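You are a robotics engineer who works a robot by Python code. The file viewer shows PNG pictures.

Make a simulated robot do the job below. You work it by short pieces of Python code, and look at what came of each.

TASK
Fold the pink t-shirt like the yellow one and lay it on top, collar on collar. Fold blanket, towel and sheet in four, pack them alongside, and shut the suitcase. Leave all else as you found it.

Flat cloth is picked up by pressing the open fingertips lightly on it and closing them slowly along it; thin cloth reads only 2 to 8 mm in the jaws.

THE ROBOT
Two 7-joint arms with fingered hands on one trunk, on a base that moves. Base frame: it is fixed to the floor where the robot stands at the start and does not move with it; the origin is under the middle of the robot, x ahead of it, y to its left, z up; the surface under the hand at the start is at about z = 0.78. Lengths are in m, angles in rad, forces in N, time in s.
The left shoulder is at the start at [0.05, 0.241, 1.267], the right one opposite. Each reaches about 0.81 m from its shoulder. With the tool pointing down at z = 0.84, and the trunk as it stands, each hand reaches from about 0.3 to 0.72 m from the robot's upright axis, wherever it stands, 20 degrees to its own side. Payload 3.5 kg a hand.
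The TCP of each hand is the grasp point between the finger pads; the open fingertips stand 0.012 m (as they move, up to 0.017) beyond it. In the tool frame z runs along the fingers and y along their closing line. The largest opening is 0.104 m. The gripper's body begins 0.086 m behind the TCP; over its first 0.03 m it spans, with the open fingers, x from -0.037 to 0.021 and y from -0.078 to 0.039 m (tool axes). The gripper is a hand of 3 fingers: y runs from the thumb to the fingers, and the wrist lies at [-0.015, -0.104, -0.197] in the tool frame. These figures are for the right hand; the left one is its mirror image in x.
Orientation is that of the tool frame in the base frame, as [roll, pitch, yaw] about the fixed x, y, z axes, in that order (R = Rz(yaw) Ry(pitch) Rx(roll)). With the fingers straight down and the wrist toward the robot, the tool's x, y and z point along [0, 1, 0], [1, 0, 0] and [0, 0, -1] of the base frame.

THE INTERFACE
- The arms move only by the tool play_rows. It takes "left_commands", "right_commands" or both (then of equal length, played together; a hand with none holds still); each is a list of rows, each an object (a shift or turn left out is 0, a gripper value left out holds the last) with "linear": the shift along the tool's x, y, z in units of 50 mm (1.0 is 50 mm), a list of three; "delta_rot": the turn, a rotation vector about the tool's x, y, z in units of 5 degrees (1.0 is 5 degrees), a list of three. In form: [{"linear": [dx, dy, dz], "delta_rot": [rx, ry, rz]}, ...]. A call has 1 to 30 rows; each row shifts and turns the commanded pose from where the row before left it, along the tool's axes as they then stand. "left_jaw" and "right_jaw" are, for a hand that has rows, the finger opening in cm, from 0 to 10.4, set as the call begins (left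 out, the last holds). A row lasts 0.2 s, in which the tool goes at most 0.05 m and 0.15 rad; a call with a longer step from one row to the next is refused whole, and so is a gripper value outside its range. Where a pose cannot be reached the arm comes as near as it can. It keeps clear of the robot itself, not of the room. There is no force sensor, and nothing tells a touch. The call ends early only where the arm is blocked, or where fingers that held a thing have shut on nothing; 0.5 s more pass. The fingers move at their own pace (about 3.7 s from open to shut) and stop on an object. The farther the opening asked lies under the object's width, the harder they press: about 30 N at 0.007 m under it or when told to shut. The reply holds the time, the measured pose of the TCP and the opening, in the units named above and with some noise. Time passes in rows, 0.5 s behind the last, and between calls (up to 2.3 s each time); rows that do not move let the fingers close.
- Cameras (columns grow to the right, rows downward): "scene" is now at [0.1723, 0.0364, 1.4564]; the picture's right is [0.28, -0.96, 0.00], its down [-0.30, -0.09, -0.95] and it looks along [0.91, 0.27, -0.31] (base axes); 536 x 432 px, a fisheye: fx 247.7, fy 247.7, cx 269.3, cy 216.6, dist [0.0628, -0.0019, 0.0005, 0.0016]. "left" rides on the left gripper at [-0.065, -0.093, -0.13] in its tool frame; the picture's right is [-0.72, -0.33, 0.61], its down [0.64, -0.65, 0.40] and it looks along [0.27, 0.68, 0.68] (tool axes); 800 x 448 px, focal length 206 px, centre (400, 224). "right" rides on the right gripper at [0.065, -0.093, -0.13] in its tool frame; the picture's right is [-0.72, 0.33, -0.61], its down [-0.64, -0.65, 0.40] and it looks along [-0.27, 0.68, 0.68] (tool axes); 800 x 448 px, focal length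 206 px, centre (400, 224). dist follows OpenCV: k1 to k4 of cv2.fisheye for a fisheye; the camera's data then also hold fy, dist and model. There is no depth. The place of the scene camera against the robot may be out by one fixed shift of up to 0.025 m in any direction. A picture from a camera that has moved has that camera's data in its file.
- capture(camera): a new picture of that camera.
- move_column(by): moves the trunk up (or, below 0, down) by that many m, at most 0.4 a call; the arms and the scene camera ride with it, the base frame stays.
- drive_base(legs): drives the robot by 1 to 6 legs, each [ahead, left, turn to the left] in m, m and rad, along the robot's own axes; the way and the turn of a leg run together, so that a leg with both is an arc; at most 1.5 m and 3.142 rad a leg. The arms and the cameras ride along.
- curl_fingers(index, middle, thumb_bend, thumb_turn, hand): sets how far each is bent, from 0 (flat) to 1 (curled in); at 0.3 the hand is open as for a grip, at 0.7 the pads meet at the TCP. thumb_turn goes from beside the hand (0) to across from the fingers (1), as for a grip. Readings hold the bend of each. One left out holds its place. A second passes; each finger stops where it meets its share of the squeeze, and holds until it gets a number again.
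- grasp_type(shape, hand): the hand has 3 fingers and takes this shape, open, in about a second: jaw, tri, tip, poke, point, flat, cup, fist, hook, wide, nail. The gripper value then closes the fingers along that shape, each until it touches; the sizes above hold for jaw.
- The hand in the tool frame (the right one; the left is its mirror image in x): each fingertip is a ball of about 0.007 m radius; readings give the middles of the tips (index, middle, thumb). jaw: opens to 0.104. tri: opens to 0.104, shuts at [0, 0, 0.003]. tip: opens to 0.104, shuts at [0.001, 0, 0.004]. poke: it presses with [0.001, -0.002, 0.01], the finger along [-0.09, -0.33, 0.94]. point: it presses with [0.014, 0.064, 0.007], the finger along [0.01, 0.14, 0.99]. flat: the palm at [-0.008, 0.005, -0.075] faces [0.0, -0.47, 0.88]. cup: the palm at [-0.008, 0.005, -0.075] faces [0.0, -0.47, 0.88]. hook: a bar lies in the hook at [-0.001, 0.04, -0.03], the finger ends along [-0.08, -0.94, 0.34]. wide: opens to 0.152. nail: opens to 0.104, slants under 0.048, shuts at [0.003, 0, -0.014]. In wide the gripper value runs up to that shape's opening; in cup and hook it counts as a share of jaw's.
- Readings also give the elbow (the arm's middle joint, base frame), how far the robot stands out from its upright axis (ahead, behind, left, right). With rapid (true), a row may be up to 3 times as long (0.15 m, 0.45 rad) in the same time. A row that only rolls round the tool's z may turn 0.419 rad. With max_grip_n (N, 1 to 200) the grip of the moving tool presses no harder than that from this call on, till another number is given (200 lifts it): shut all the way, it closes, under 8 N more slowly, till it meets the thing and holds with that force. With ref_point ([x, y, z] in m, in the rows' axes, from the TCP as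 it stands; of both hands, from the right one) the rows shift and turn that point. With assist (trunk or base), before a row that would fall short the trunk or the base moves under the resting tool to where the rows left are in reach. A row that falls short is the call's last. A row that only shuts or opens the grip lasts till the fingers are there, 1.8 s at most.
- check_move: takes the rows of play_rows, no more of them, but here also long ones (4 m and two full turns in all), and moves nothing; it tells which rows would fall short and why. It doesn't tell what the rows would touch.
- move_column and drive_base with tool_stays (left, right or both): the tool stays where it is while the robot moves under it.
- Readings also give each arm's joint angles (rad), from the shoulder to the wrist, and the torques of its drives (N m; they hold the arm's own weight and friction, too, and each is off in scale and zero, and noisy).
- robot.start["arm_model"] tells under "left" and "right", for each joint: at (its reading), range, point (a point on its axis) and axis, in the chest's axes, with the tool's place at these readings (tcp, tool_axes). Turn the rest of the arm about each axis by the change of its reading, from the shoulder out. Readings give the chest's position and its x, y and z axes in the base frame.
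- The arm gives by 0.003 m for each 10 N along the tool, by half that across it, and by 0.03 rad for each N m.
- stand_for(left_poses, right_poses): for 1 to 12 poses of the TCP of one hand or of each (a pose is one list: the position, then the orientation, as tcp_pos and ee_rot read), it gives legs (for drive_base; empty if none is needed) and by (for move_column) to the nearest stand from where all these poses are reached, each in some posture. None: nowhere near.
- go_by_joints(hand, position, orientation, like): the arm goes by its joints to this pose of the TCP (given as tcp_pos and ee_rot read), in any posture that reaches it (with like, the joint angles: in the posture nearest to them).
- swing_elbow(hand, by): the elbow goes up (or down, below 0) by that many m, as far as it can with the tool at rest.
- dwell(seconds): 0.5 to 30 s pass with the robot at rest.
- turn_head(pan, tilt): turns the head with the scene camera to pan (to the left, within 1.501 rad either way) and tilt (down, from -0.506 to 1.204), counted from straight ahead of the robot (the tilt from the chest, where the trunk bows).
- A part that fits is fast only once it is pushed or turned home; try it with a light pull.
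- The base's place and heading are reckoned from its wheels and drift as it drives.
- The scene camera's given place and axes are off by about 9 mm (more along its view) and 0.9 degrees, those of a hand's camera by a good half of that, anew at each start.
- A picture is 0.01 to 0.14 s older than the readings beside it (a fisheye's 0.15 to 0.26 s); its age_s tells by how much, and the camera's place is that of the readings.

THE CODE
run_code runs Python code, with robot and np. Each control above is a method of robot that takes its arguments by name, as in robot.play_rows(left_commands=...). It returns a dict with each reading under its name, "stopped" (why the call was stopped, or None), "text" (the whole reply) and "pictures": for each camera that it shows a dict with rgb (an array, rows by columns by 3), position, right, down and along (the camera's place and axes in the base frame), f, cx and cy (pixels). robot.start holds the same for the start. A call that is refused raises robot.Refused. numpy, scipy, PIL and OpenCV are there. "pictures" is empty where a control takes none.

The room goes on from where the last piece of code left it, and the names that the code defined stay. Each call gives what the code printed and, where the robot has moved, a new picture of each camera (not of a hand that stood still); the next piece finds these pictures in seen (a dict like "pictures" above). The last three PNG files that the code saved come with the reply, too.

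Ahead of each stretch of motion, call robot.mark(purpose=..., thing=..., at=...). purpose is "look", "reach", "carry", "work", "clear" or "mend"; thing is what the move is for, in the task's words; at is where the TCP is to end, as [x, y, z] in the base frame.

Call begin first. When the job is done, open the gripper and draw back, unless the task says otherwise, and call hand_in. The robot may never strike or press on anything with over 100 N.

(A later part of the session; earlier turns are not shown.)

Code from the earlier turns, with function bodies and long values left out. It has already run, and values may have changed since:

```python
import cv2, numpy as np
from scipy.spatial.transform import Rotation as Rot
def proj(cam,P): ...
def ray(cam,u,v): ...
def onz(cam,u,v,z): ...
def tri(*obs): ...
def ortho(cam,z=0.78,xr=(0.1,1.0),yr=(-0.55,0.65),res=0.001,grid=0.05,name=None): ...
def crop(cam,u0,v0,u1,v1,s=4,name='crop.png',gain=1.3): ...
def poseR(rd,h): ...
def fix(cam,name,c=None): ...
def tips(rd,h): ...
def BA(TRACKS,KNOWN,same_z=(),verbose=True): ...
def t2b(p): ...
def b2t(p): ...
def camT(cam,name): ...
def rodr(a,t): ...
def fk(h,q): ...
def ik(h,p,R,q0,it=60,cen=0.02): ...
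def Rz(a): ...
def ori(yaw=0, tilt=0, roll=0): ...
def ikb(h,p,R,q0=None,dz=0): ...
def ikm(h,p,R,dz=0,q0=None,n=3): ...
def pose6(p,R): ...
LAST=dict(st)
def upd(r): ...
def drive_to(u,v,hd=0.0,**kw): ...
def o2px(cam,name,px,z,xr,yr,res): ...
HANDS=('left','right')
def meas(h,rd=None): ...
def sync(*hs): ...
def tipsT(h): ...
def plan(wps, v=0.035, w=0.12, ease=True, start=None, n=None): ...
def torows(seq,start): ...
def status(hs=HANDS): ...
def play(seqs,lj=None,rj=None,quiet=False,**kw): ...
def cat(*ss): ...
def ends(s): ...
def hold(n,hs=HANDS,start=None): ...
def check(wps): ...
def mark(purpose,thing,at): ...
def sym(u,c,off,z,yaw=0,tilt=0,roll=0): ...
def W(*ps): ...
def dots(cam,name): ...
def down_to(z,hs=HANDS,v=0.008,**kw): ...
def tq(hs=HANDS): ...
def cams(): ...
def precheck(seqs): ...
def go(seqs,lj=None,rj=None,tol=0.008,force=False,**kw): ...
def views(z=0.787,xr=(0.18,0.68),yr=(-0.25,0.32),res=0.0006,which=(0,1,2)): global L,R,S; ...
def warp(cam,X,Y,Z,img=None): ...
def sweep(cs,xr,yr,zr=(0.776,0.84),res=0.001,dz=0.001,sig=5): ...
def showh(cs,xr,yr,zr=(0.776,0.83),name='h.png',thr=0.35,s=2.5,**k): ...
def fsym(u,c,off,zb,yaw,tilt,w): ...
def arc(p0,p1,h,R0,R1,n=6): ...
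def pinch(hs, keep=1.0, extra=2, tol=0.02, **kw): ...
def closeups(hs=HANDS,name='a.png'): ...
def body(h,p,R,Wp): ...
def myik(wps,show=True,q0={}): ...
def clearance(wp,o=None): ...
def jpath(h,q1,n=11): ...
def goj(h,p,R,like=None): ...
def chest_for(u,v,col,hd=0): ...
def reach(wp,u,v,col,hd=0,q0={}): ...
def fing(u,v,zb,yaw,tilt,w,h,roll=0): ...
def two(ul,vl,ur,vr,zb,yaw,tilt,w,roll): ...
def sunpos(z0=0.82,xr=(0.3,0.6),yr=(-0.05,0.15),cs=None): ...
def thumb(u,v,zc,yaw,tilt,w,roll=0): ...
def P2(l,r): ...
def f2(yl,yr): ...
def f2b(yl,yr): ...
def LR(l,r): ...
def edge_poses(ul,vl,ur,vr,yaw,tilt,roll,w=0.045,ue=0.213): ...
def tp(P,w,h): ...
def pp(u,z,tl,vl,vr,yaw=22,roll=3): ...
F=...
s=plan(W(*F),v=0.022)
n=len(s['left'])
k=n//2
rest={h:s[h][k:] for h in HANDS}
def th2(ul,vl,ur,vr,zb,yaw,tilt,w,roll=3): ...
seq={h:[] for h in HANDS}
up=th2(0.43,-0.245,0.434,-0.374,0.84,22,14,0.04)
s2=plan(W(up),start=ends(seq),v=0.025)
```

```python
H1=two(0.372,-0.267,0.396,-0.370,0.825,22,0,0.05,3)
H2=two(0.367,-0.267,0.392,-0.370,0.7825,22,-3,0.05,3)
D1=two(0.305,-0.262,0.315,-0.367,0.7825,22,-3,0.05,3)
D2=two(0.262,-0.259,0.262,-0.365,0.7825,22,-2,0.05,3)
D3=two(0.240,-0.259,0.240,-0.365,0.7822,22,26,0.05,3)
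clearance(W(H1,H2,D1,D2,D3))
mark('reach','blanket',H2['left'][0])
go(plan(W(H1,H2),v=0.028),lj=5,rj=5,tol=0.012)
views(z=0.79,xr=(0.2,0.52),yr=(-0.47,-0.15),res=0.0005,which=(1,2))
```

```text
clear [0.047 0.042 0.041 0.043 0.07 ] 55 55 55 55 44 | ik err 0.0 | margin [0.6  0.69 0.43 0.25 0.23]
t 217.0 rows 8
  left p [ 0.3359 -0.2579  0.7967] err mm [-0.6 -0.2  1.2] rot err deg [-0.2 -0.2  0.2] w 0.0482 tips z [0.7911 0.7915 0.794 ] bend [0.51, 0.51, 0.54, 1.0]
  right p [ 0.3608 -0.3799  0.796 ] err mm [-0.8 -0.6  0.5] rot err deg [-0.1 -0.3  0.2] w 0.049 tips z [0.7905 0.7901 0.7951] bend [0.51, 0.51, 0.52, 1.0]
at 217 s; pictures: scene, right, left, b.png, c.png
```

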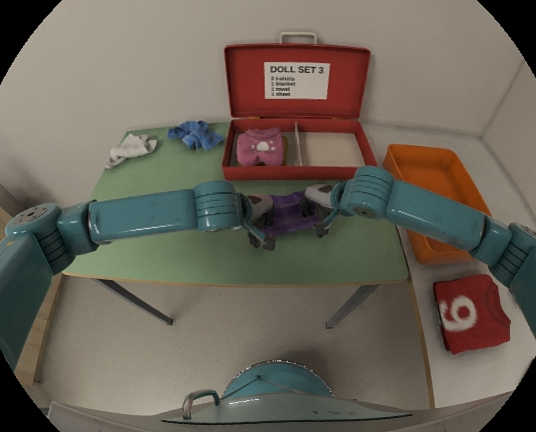

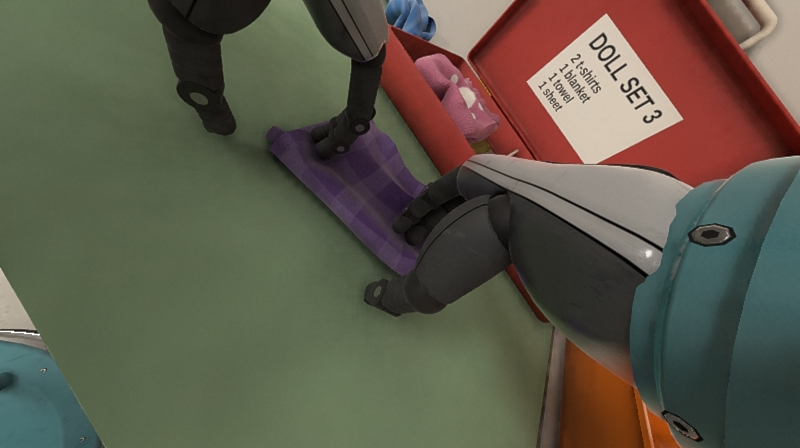

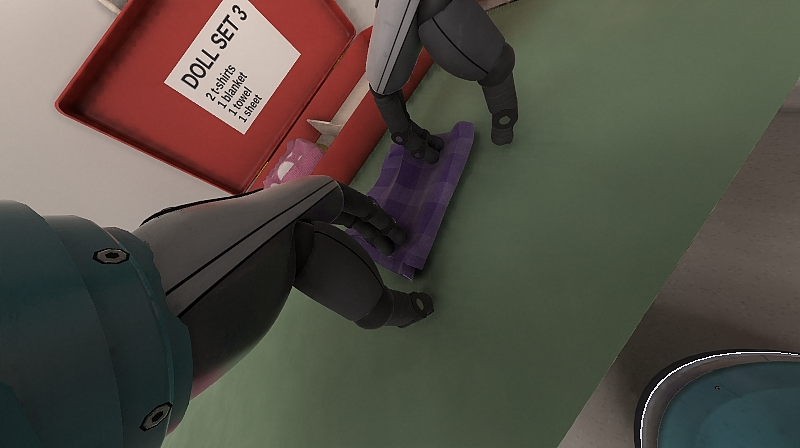

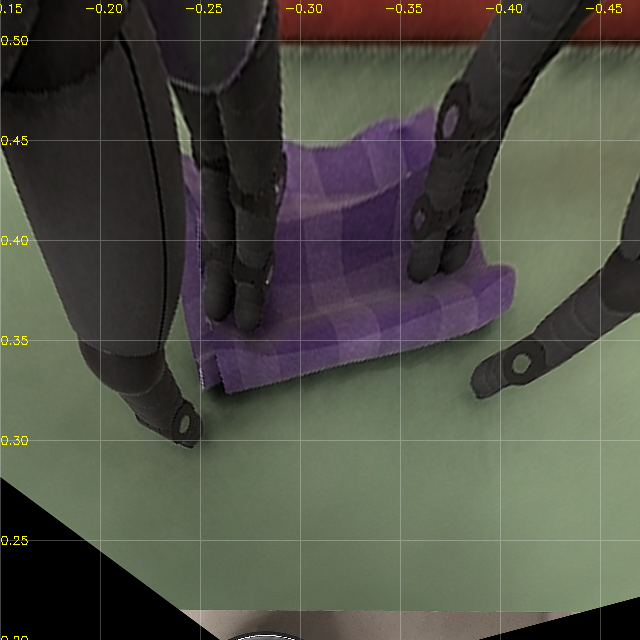

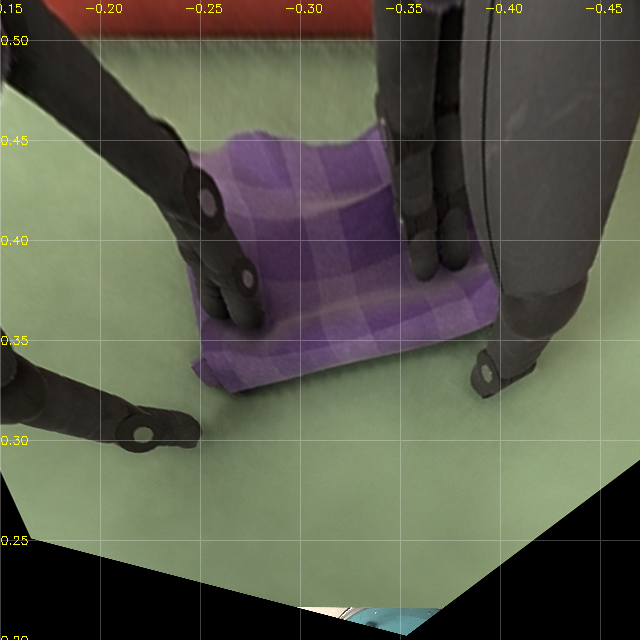

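```python
def scoop(fl,fr,yl0,yl1,yr0,yr1,w0,zf,zt=0.7875,lift=0.004,roll=3,t0=None):
    n=int(round(w0/0.0056)); seq={h:[] for h in HANDS}
    for i in range(1,n+1):
        w=w0*(1-max(0,i-0.5)/(n-0.5)); k=min(1,i/3); z=zf+lift*max(0,1-w/0.015)
        tl=np.degrees(np.arcsin((z-zt+0.001)/(w+0.0155)))
        seq['left'].append(fing(*fl,z-0.007,yl0+(yl1-yl0)*k,tl,w,'left',-roll))
        seq['right'].append(fing(*fr,z-0.007,yr0+(yr1-yr0)*k,tl,w,'right',roll))
    return seq
sq=scoop((0.367,-0.268),(0.392,-0.370),-22,-9,22,31,0.049,0.7898)
for i in (0,2,4,6,8): print([tp(sq[h][i],0.049*(1-(i+0.5)/8.5),h)[2] for h in HANDS])
clearance({h:sq[h][::2] for h in HANDS})
print([np.degrees(Rot.from_matrix(sq['left'][i][1].T@sq['left'][i+1][1]).magnitude()).round(1) for i in range(len(sq['left'])-1)])
```

```text
[array([ 0.3079, -0.2523,  0.7879]), array([ 0.3354, -0.3932,  0.7879])]
[array([ 0.3176, -0.2631,  0.7879]), array([ 0.348 , -0.393 ,  0.7879])]
[array([ 0.329 , -0.2649,  0.7879]), array([ 0.3579, -0.3871,  0.7879])]
[array([ 0.3405, -0.2668,  0.7879]), array([ 0.3678, -0.3811,  0.7879])]
[array([ 0.3528, -0.2687,  0.7879]), array([ 0.3786, -0.3746,  0.7879])]
clear [0.047 0.037 0.035 0.037 0.053] 55 55 55 55 44 | ik err 0.0 | margin [0.64 0.66 0.67 0.67 0.64]
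[np.float64(4.3), np.float64(4.4), np.float64(0.5), np.float64(0.6), np.float64(0.9), np.float64(3.2), np.float64(6.7), np.float64(12.4)]
at 217 s; pictures: none, as the robot has not moved
```

```python
def scoop(fl,fr,yl0,yl1,yr0,yr1,w0,zf,zt=0.7872,lift=0.003,roll=3):
    n=int(round(w0/0.0056)); seq={h:[] for h in HANDS}; last=None
    for i in range(1,n+3):
        w=max(0,w0*(1-max(0,i-0.5)/(n-0.5))); k=min(1,i/3); z=zf+lift*max(0,1-w/0.02)
        tl=np.degrees(np.arcsin((z-zt+0.001)/(w+0.0155)))
        if last is not None: tl=min(tl,last+6)
        last=tl
        seq['left'].append(fing(*fl,z-0.007,yl0+(yl1-yl0)*k,tl,w,'left',-roll))
        seq['right'].append(fing(*fr,z-0.007,yr0+(yr1-yr0)*k,tl,w,'right',roll))
    return seq
sq=scoop((0.367,-0.268),(0.392,-0.370),-22,-9,22,31,0.049,0.7898)
sq=cat(sq,hold(1,start=ends(sq)))
mark('reach','blanket',sq['left'][-1][0])
go(sq,lj=0,rj=0,tol=0.02,max_grip_n=15)
print(LAST['left_fingertips'],LAST['right_fingertips'])
closeups()
```

```text
t 219.9 rows 12
  left p [ 0.357  -0.2717  0.7979] err mm [-1.5 -2.3  4.1] rot err deg [-0.5 -0.2 -0.1] w 0.0 tips z [0.797  0.7955 0.7894] bend [0.67, 0.71, 0.7, 1.0]
  right p [ 0.3818 -0.3722  0.7975] err mm [-1.8 -0.4  3.7] rot err deg [ 0.  -0.2  0.3] w 0.0 tips z [0.795  0.7956 0.7897] bend [0.67, 0.69, 0.7, 1.0]
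[[-0.0039, 0.0045, 0.0034], [0.0118, 0.0033, 0.0035], [0.0008, -0.0113, 0.004]] [[0.0071, 0.0051, 0.0056], [-0.0109, 0.0068, 0.0048], [0.0014, -0.0106, 0.0037]]
at 220 s; pictures: scene, right, left, a.png
```

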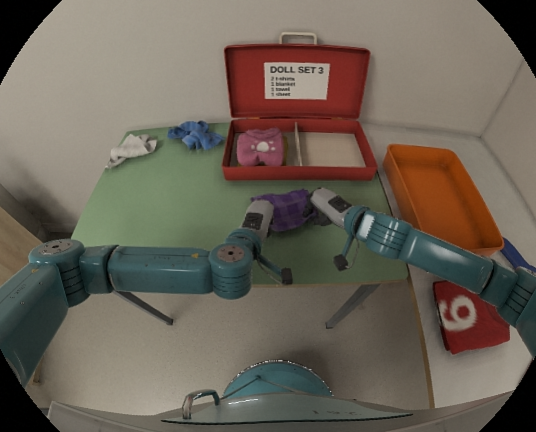

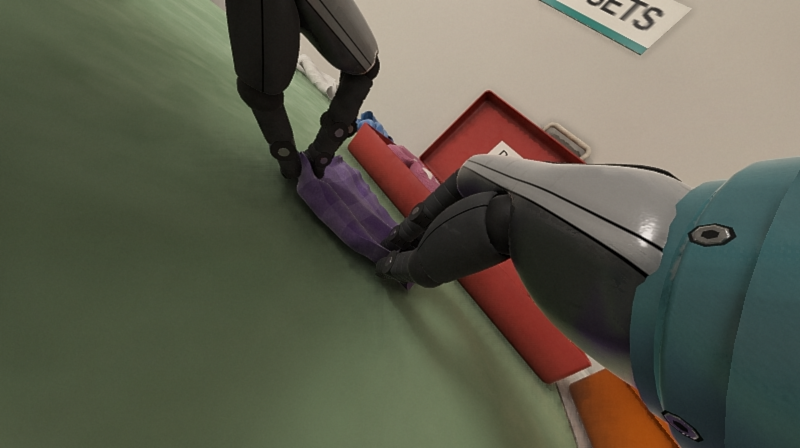

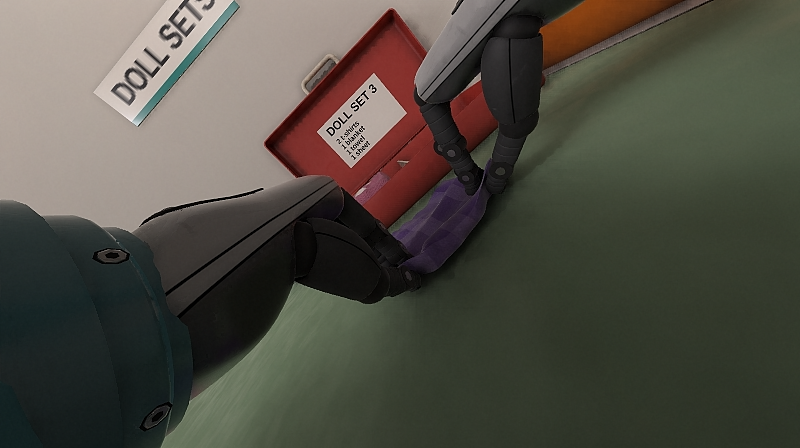

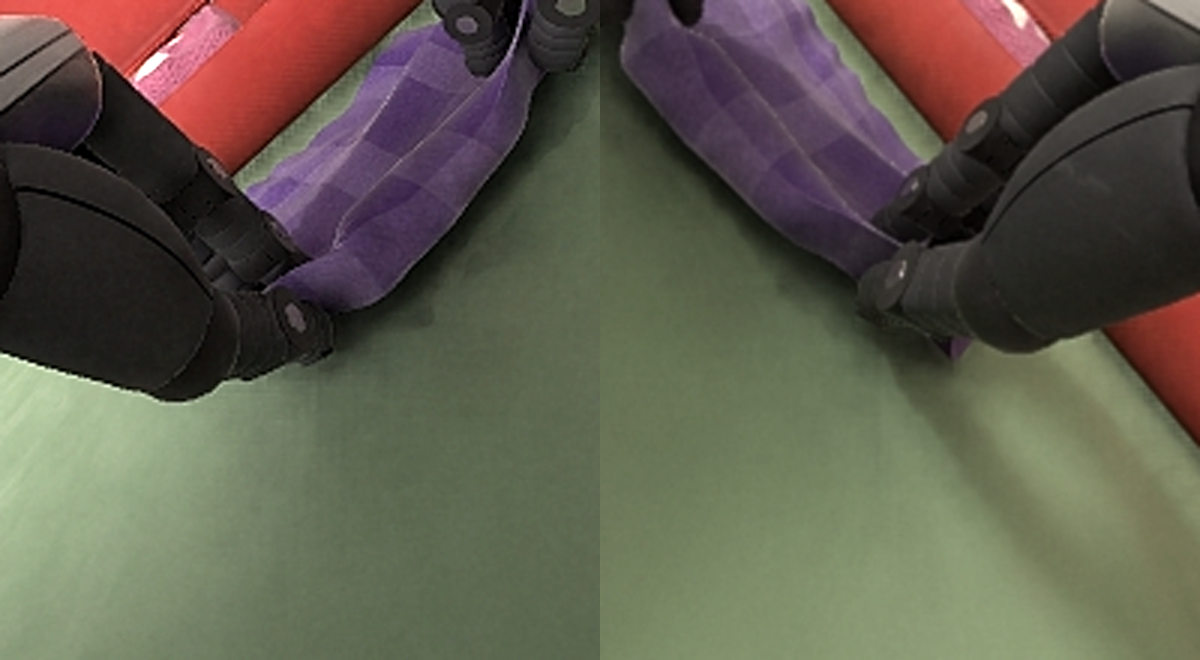

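```python
print({k:LAST[k] for k in LAST if 'stands' in k or 'robot' in k})
G=[pp(0.60,0.93,30,-0.408,-0.513),pp(0.715,0.885,32,-0.408,-0.513),pp(0.68,0.83,28,-0.408,-0.513),pp(0.645,0.802,22,-0.408,-0.513)]
for b in [(-0.10,-0.32,0),(-0.06,-0.32,0),(-0.03,-0.32,0),(-0.08,-0.32,-10),(-0.05,-0.32,-10)]:
    print(b); reach(W(*G),b[0],b[1],-0.1,b[2])
```

```text
{'robot x, y, heading': [-0.02, -0.3302, 0.411], 'stands out': [0.57, 0.24, 0.4, 0.49]}
(-0.1, -0.32, 0)
base -0.1 -0.32 -0.1 0 l 45 -- -- -- | r 108 -- 22 40
(-0.06, -0.32, 0)
base -0.06 -0.32 -0.1 0 l 53 -- -- 15 | r 86 43 79 97
(-0.03, -0.32, 0)
base -0.03 -0.32 -0.1 0 l 57 22 28 33 | r 72 100 102 107
(-0.08, -0.32, -10)
base -0.08 -0.32 -0.1 -10 l 78 40 46 52 | r 92 -- -- --
(-0.05, -0.32, -10)
base -0.05 -0.32 -0.1 -10 l 82 57 59 61 | r 100 -- 43 44
at 220 s; pictures: none, as the robot has not moved
```

```python
reach(W(*G),-0.04,-0.31,-0.1,-5)
U1=LR(([0.375,-0.274,0.84],ori(-12,24,-3)),([0.392,-0.379,0.84],ori(29,24,3)))
U2=LR(([0.44,-0.335,0.94],ori(-22,25,-3)),([0.44,-0.444,0.94],ori(22,25,3)))
clearance(W(U1,U2))
mark('carry','blanket',[0.645,-0.408,0.802])
go(plan(W(U1,U2),v=0.025),tol=0.012)
print(LAST['left_fingertips'],LAST['right_fingertips'])
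closeups()
```

```text
base -0.04 -0.31 -0.1 -5 l 66 36 40 44 | r 87 36 66 90
clear [0.054 0.055] 44 44 | ik err 0.0 | margin [0.58 0.56]
t 222.5 rows 10
  left p [ 0.4391 -0.3353  0.9405] err mm [-0.9 -0.3  0.5] rot err deg [-0.  -0.3  0.1] w 0.0 tips z [0.9392 0.9388 0.9323] bend [0.67, 0.71, 0.7, 1.0]
  right p [ 0.4392 -0.4445  0.94  ] err mm [-0.8 -0.5  0. ] rot err deg [ 0.  0. -0.] w 0.0 tips z [0.9374 0.938  0.9315] bend [0.67, 0.7, 0.7, 1.0]
[[-0.0041, 0.0045, 0.0038], [0.0111, 0.0028, 0.0026], [-0.0003, -0.0107, 0.004]] [[0.0069, 0.0038, 0.005], [-0.0109, 0.0068, 0.0048], [-0.0001, -0.0114, 0.0041]]
at 223 s; pictures: scene, right, left, a.png
```

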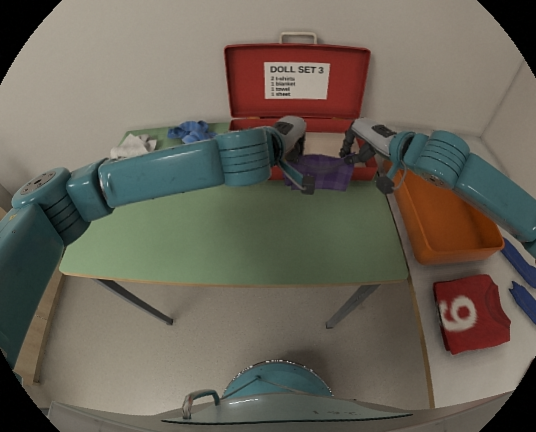

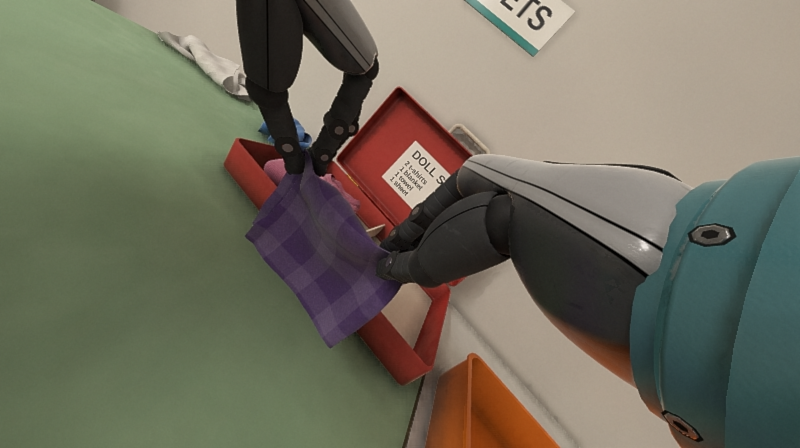

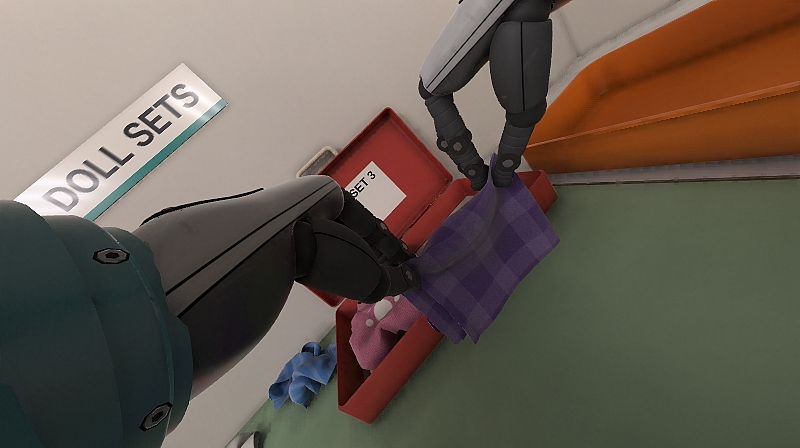

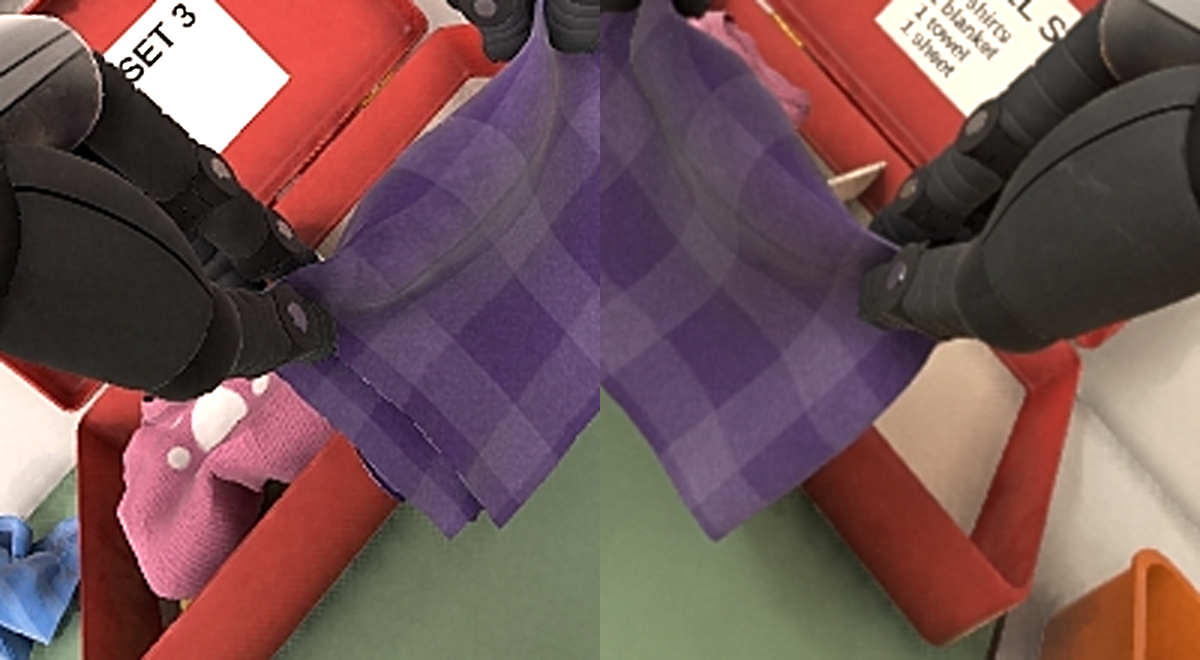

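```python
S,L,R=cams()
print(tri((L,476,343),(R,247,236)), tri((L,559,240),(R,329,346)))
drive_to(-0.04,-0.31,-5); sync(); status()
S,L,R=cams()
ortho(S,z=0.837,xr=(0.45,0.85),yr=(-0.65,-0.1),res=0.0007,name='a.png')
```

```text
(array([ 0.43194484, -0.32646995,  0.83132965]), [0.001, 0.001]) (array([ 0.43356371, -0.46414735,  0.82599636]), [0.0002, 0.0002])
base [-0.0449 -0.3073] -5.09
  left p [ 0.5443 -0.3999  0.9398] err mm [0. 0. 0.] rot err deg [0. 0. 0.] w 0.0 tips z [0.9385 0.9381 0.9317] bend [0.67, 0.71, 0.7, 1.0]
  right p [ 0.5346 -0.5086  0.9394] err mm [0. 0. 0.] rot err deg [0. 0. 0.] w 0.0 tips z [0.9368 0.9374 0.9309] bend [0.67, 0.7, 0.7, 1.0]
at 226 s; pictures: scene, right, left, a.png
```

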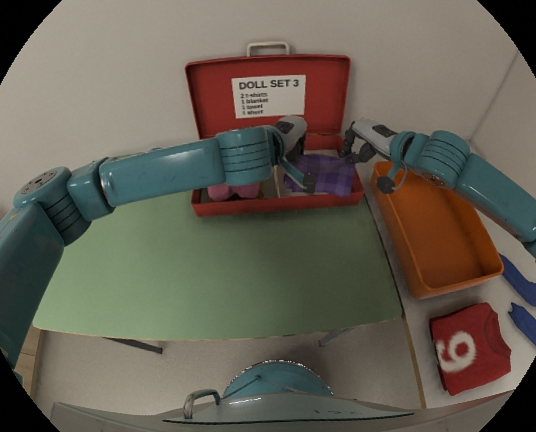

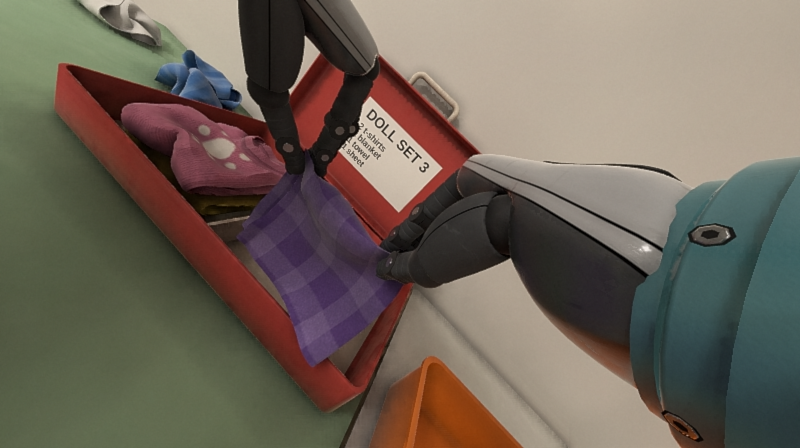

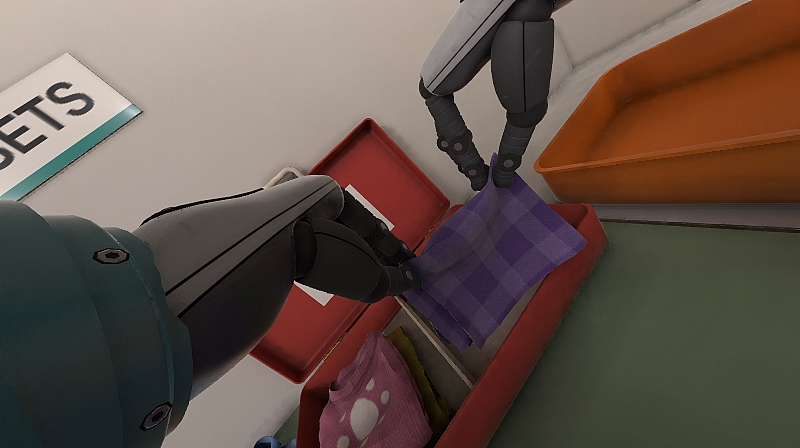

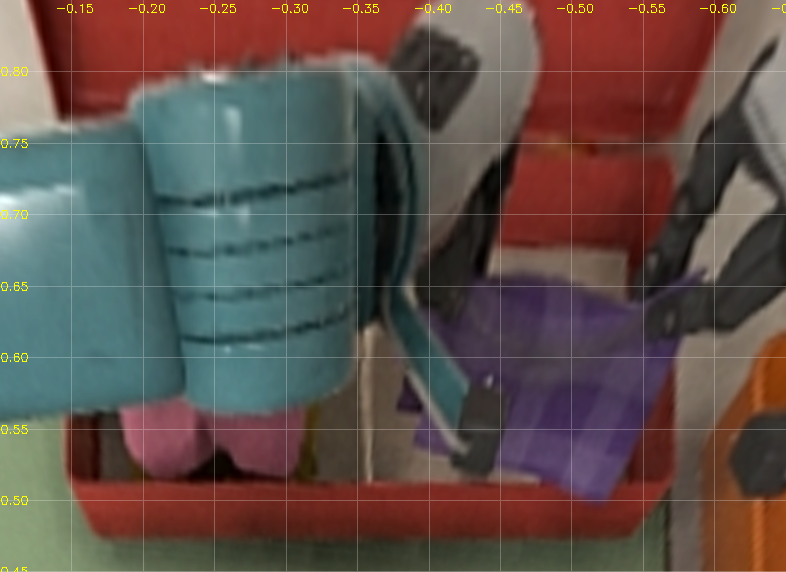

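```python
vl,vr=-0.401,-0.510
G=[pp(0.575,0.958,27,vl,vr),pp(0.68,0.945,32,vl,vr),pp(0.718,0.915,34,vl,vr),pp(0.720,0.897,34,vl,vr)]
G2=[pp(0.692,0.868,30,vl,vr),pp(0.658,0.835,26,vl,vr),pp(0.626,0.806,22,vl,vr)]
clearance(W(*G,*G2))
go(plan(W(*G),v=0.025),tol=0.012)
closeups()
```

```text
clear [0.056 0.056 0.057 0.057 0.056 0.056 0.055] 44 44 44 44 44 44 44 | ik err 0.0 | margin [0.7  0.56 0.43 0.39 0.45 0.49 0.52]
t 230.6 rows 11
  left p [ 0.7191 -0.4009  0.8978] err mm [-0.9  0.1  0.8] rot err deg [-0.1 -0.  -0.2] w 0.0 tips z [0.8974 0.8967 0.8885] bend [0.67, 0.71, 0.7, 1.0]
  right p [ 0.7197 -0.5103  0.8974] err mm [-0.3 -0.3  0.4] rot err deg [-0.2 -0.1  0.1] w 0.0 tips z [0.8957 0.8968 0.8876] bend [0.68, 0.7, 0.7, 1.0]
at 231 s; pictures: scene, right, left, a.png
```

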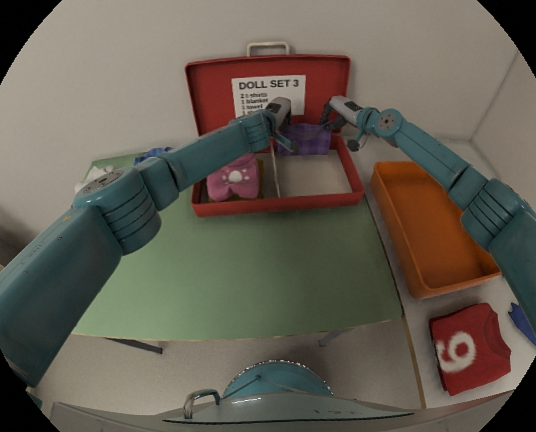

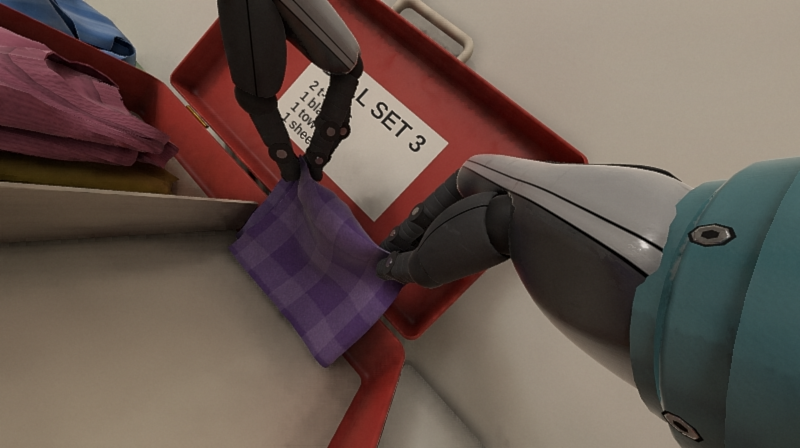

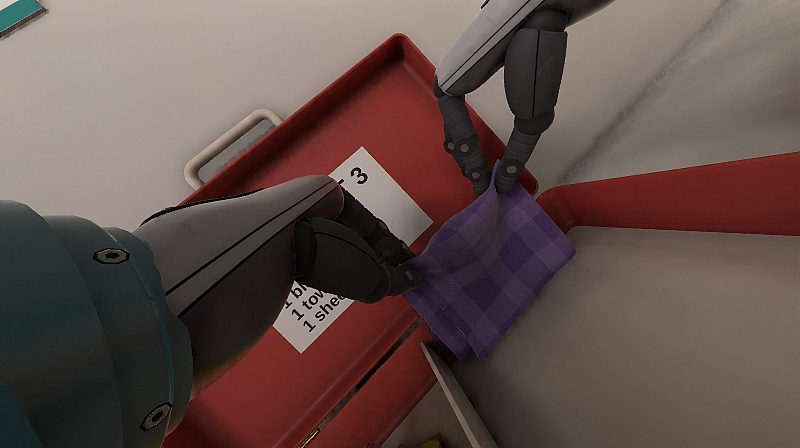

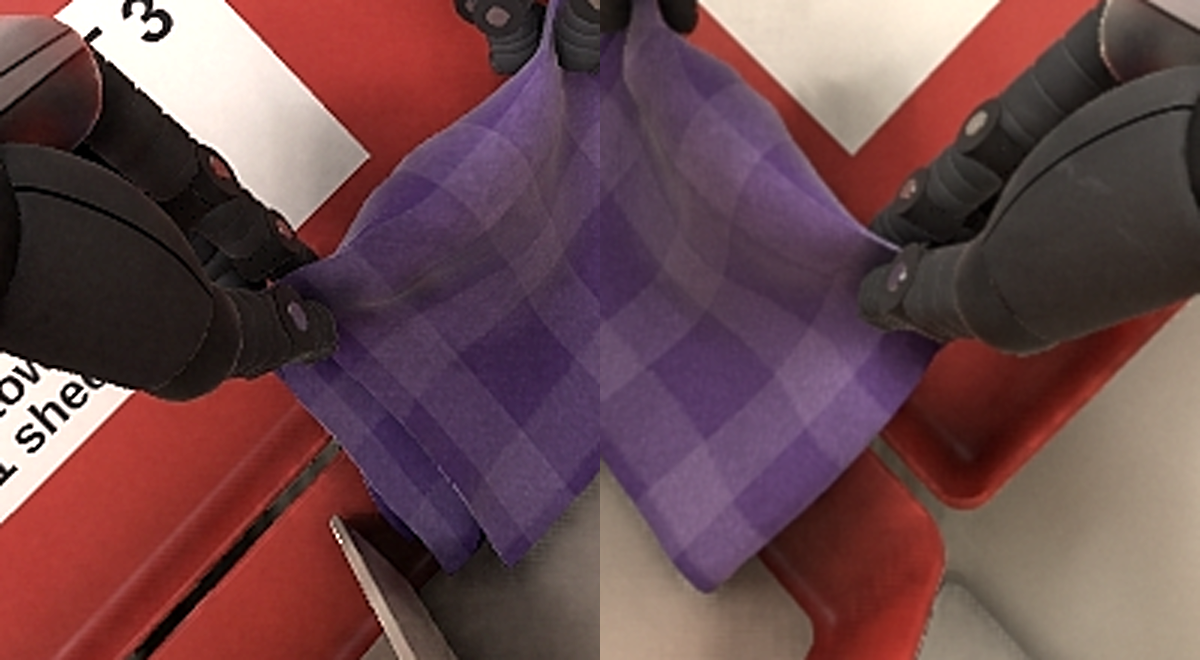

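```python
S,L,R=cams()
print(tri((L,480,359),(R,231,249)), tri((L,575,253),(R,324,367)))
G2=[pp(0.690,0.888,31,vl,vr),pp(0.660,0.860,28,vl,vr),pp(0.634,0.828,24,vl,vr),pp(0.614,0.805,21,vl,vr)]
go(plan(W(*G2),v=0.018),tol=0.012)
views(z=0.795,xr=(0.5,0.8),yr=(-0.62,-0.3),res=0.0005,which=(1,2))
```

```text
(array([ 0.71551797, -0.39101972,  0.7847824 ]), [0.0003, 0.0003]) (array([ 0.71723404, -0.53295327,  0.77804321]), [0.0004, 0.0004])
t 233.5 rows 11
  left p [ 0.6128 -0.4009  0.8065] err mm [-1.2  0.1  1.5] rot err deg [-0.2 -0.  -0. ] w 0.0 tips z [0.8048 0.8045 0.7989] bend [0.67, 0.71, 0.7, 1.0]
  right p [ 0.6141 -0.5104  0.8058] err mm [ 0.1 -0.4  0.8] rot err deg [-0.1 -0.3 -0.1] w 0.0 tips z [0.803  0.8033 0.7976] bend [0.68, 0.7, 0.7, 1.0]
at 234 s; pictures: scene, right, left, b.png, c.png
```

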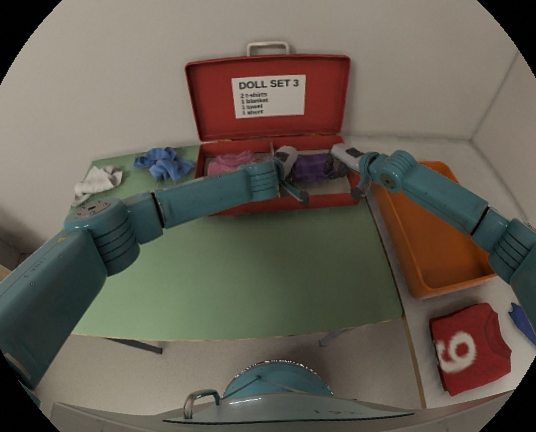

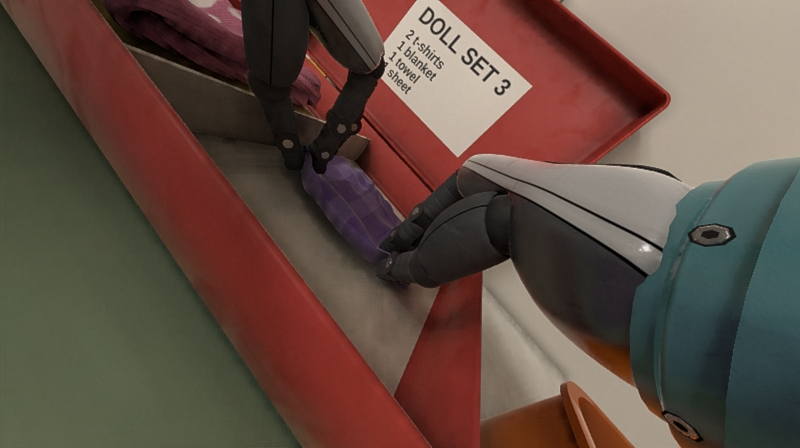

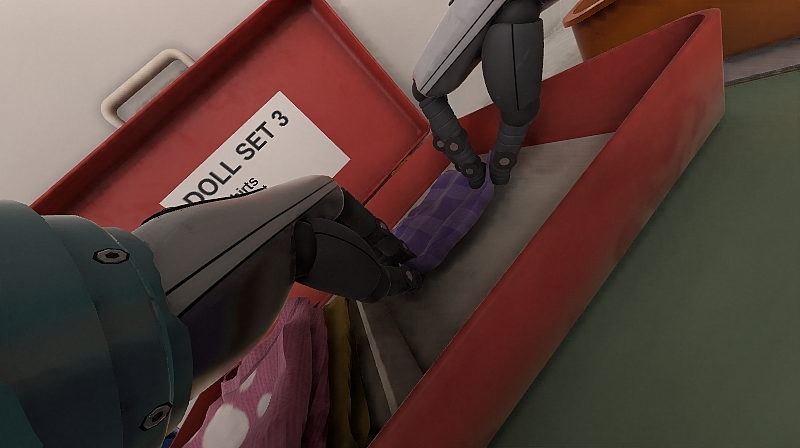

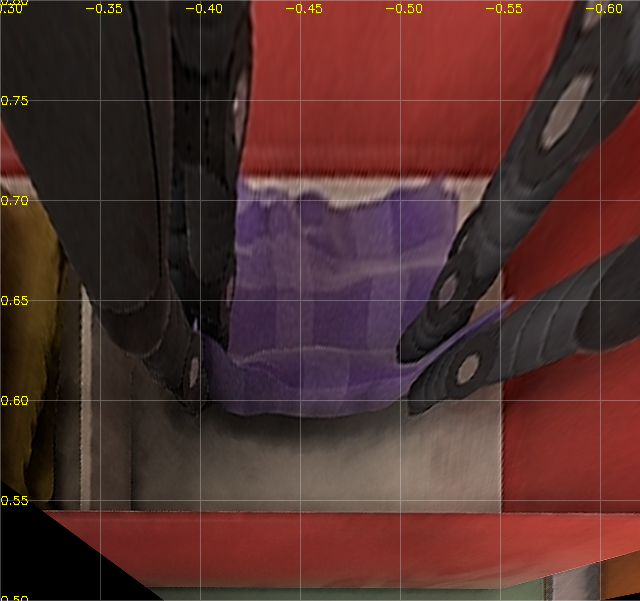

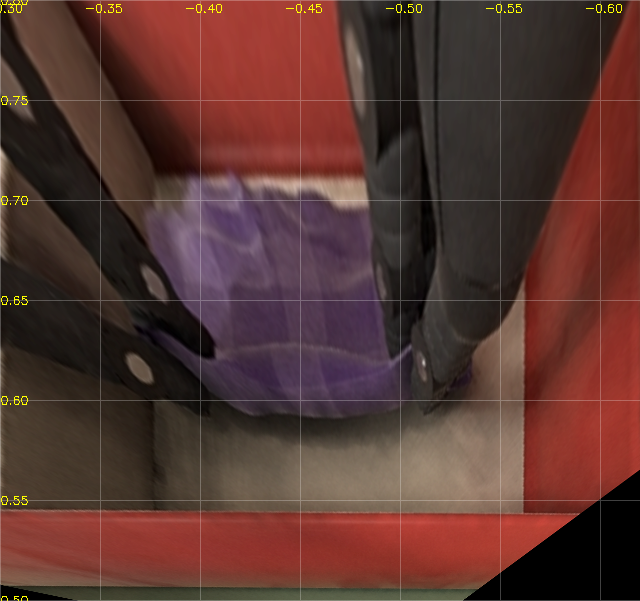

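```python
for h in HANDS: print(h,tipsT(h).round(4))
seq={h:[] for h in HANDS}
for i in range(1,8):
    w=min(0.03,0.0056*i); g=max(0,(i-2)/5)
    P=two(0.621-0.016*g,-0.404,0.621-0.016*g,-0.506,0.7965-0.003*min(1,i/4),22-5*min(1,i/4),21-17*min(1,i/5),w,3)
    for h in HANDS: seq[h].append(P[h])
up=two(0.598,-0.400,0.598,-0.508,0.86,17,8,0.03,3)
up2=LR(([0.50,-0.27,0.95],ori(-15,10,0)),([0.48,-0.48,0.95],ori(15,10,0)))
s2=plan(W(up,up2),start=ends(seq),v=0.035)
clearance({h:seq[h][::2]+[up[h],up2[h]] for h in HANDS})
mark('clear','blanket',up2['left'][0])
go(cat(seq,s2),lj=3,rj=3,tol=0.012)
views(z=0.795,xr=(0.5,0.8),yr=(-0.62,-0.3),res=0.0005,which=(1,2))
```

```text
left [[ 0.6163 -0.407   0.8048]
 [ 0.6204 -0.3922  0.8045]
 [ 0.6047 -0.3982  0.7989]]
right [[ 0.6157 -0.5022  0.803 ]
 [ 0.6258 -0.5172  0.8033]
 [ 0.605  -0.5144  0.7976]]
clear [0.047 0.029 0.018 0.018 0.029 0.105] 55 55 55 55 55 55 | ik err 0.0 | margin [0.51 0.48 0.45 0.47 0.56 0.41]
t 237.2 rows 16
  left p [ 0.4991 -0.2698  0.951 ] err mm [-0.9  0.2  1. ] rot err deg [-0.  -0.1  0.1] w 0.0317 tips z [0.9516 0.9507 0.9433] bend [0.58, 0.59, 0.58, 1.0]
  right p [ 0.4798 -0.4803  0.9501] err mm [-0.2 -0.3  0.1] rot err deg [ 0. -0. -0.] w 0.032 tips z [0.9497 0.9504 0.943 ] bend [0.58, 0.59, 0.57, 1.0]
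at 237 s; pictures: scene, right, left, b.png, c.png
```

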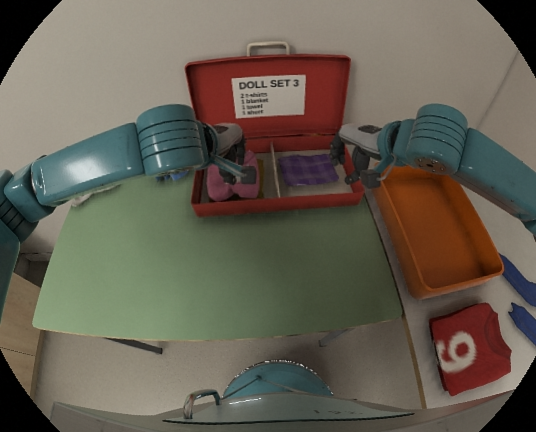

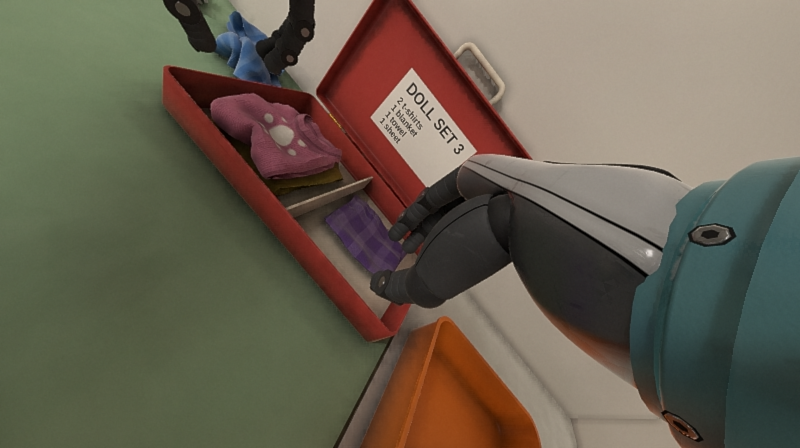

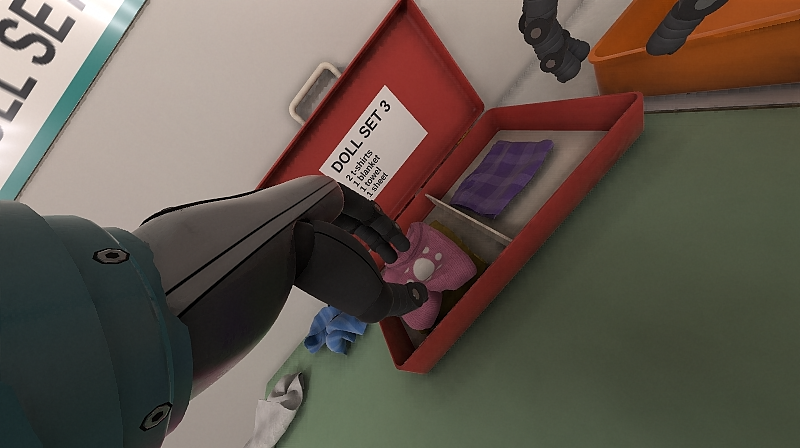

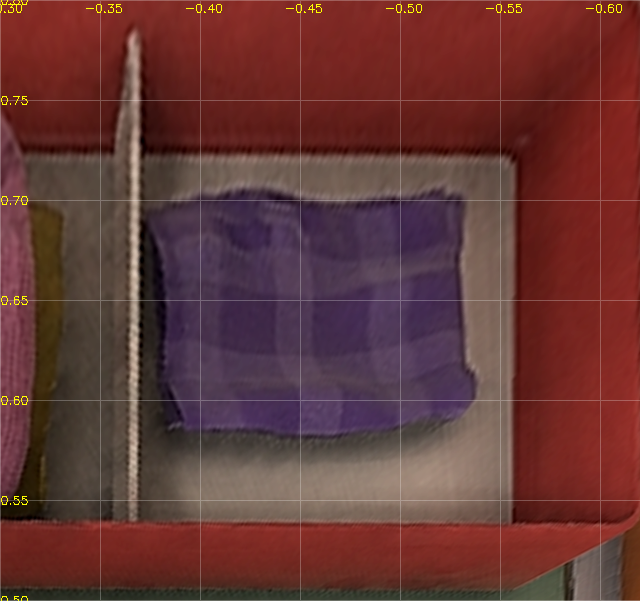

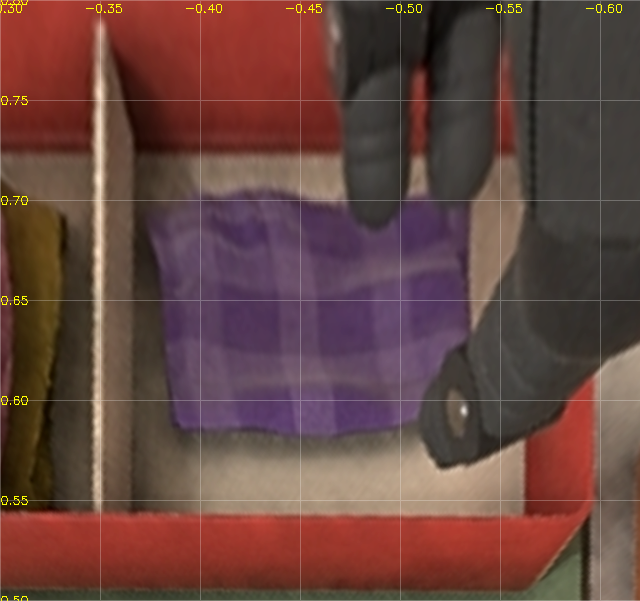

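```python
mark('reach','towel',[0.66,-0.03,0.85])
drive_to(-0.06,0.04,0); sync(); status()
views(z=0.80,xr=(0.55,0.85),yr=(-0.18,0.36),res=0.0005)
```

```text
base [-0.0541  0.0414] -0.1
  left p [0.4763 0.1297 0.9509] err mm [0. 0. 0.] rot err deg [0. 0. 0.] w 0.0317 tips z [0.9514 0.9507 0.9432] bend [0.58, 0.59, 0.58, 1.0]
  right p [ 0.4764 -0.0817  0.9507] err mm [0. 0. 0.] rot err deg [0. 0. 0.] w 0.032 tips z [0.9503 0.951  0.9436] bend [0.58, 0.59, 0.57, 1.0]
at 240 s; pictures: scene, right, left, a.png, b.png, c.png
```

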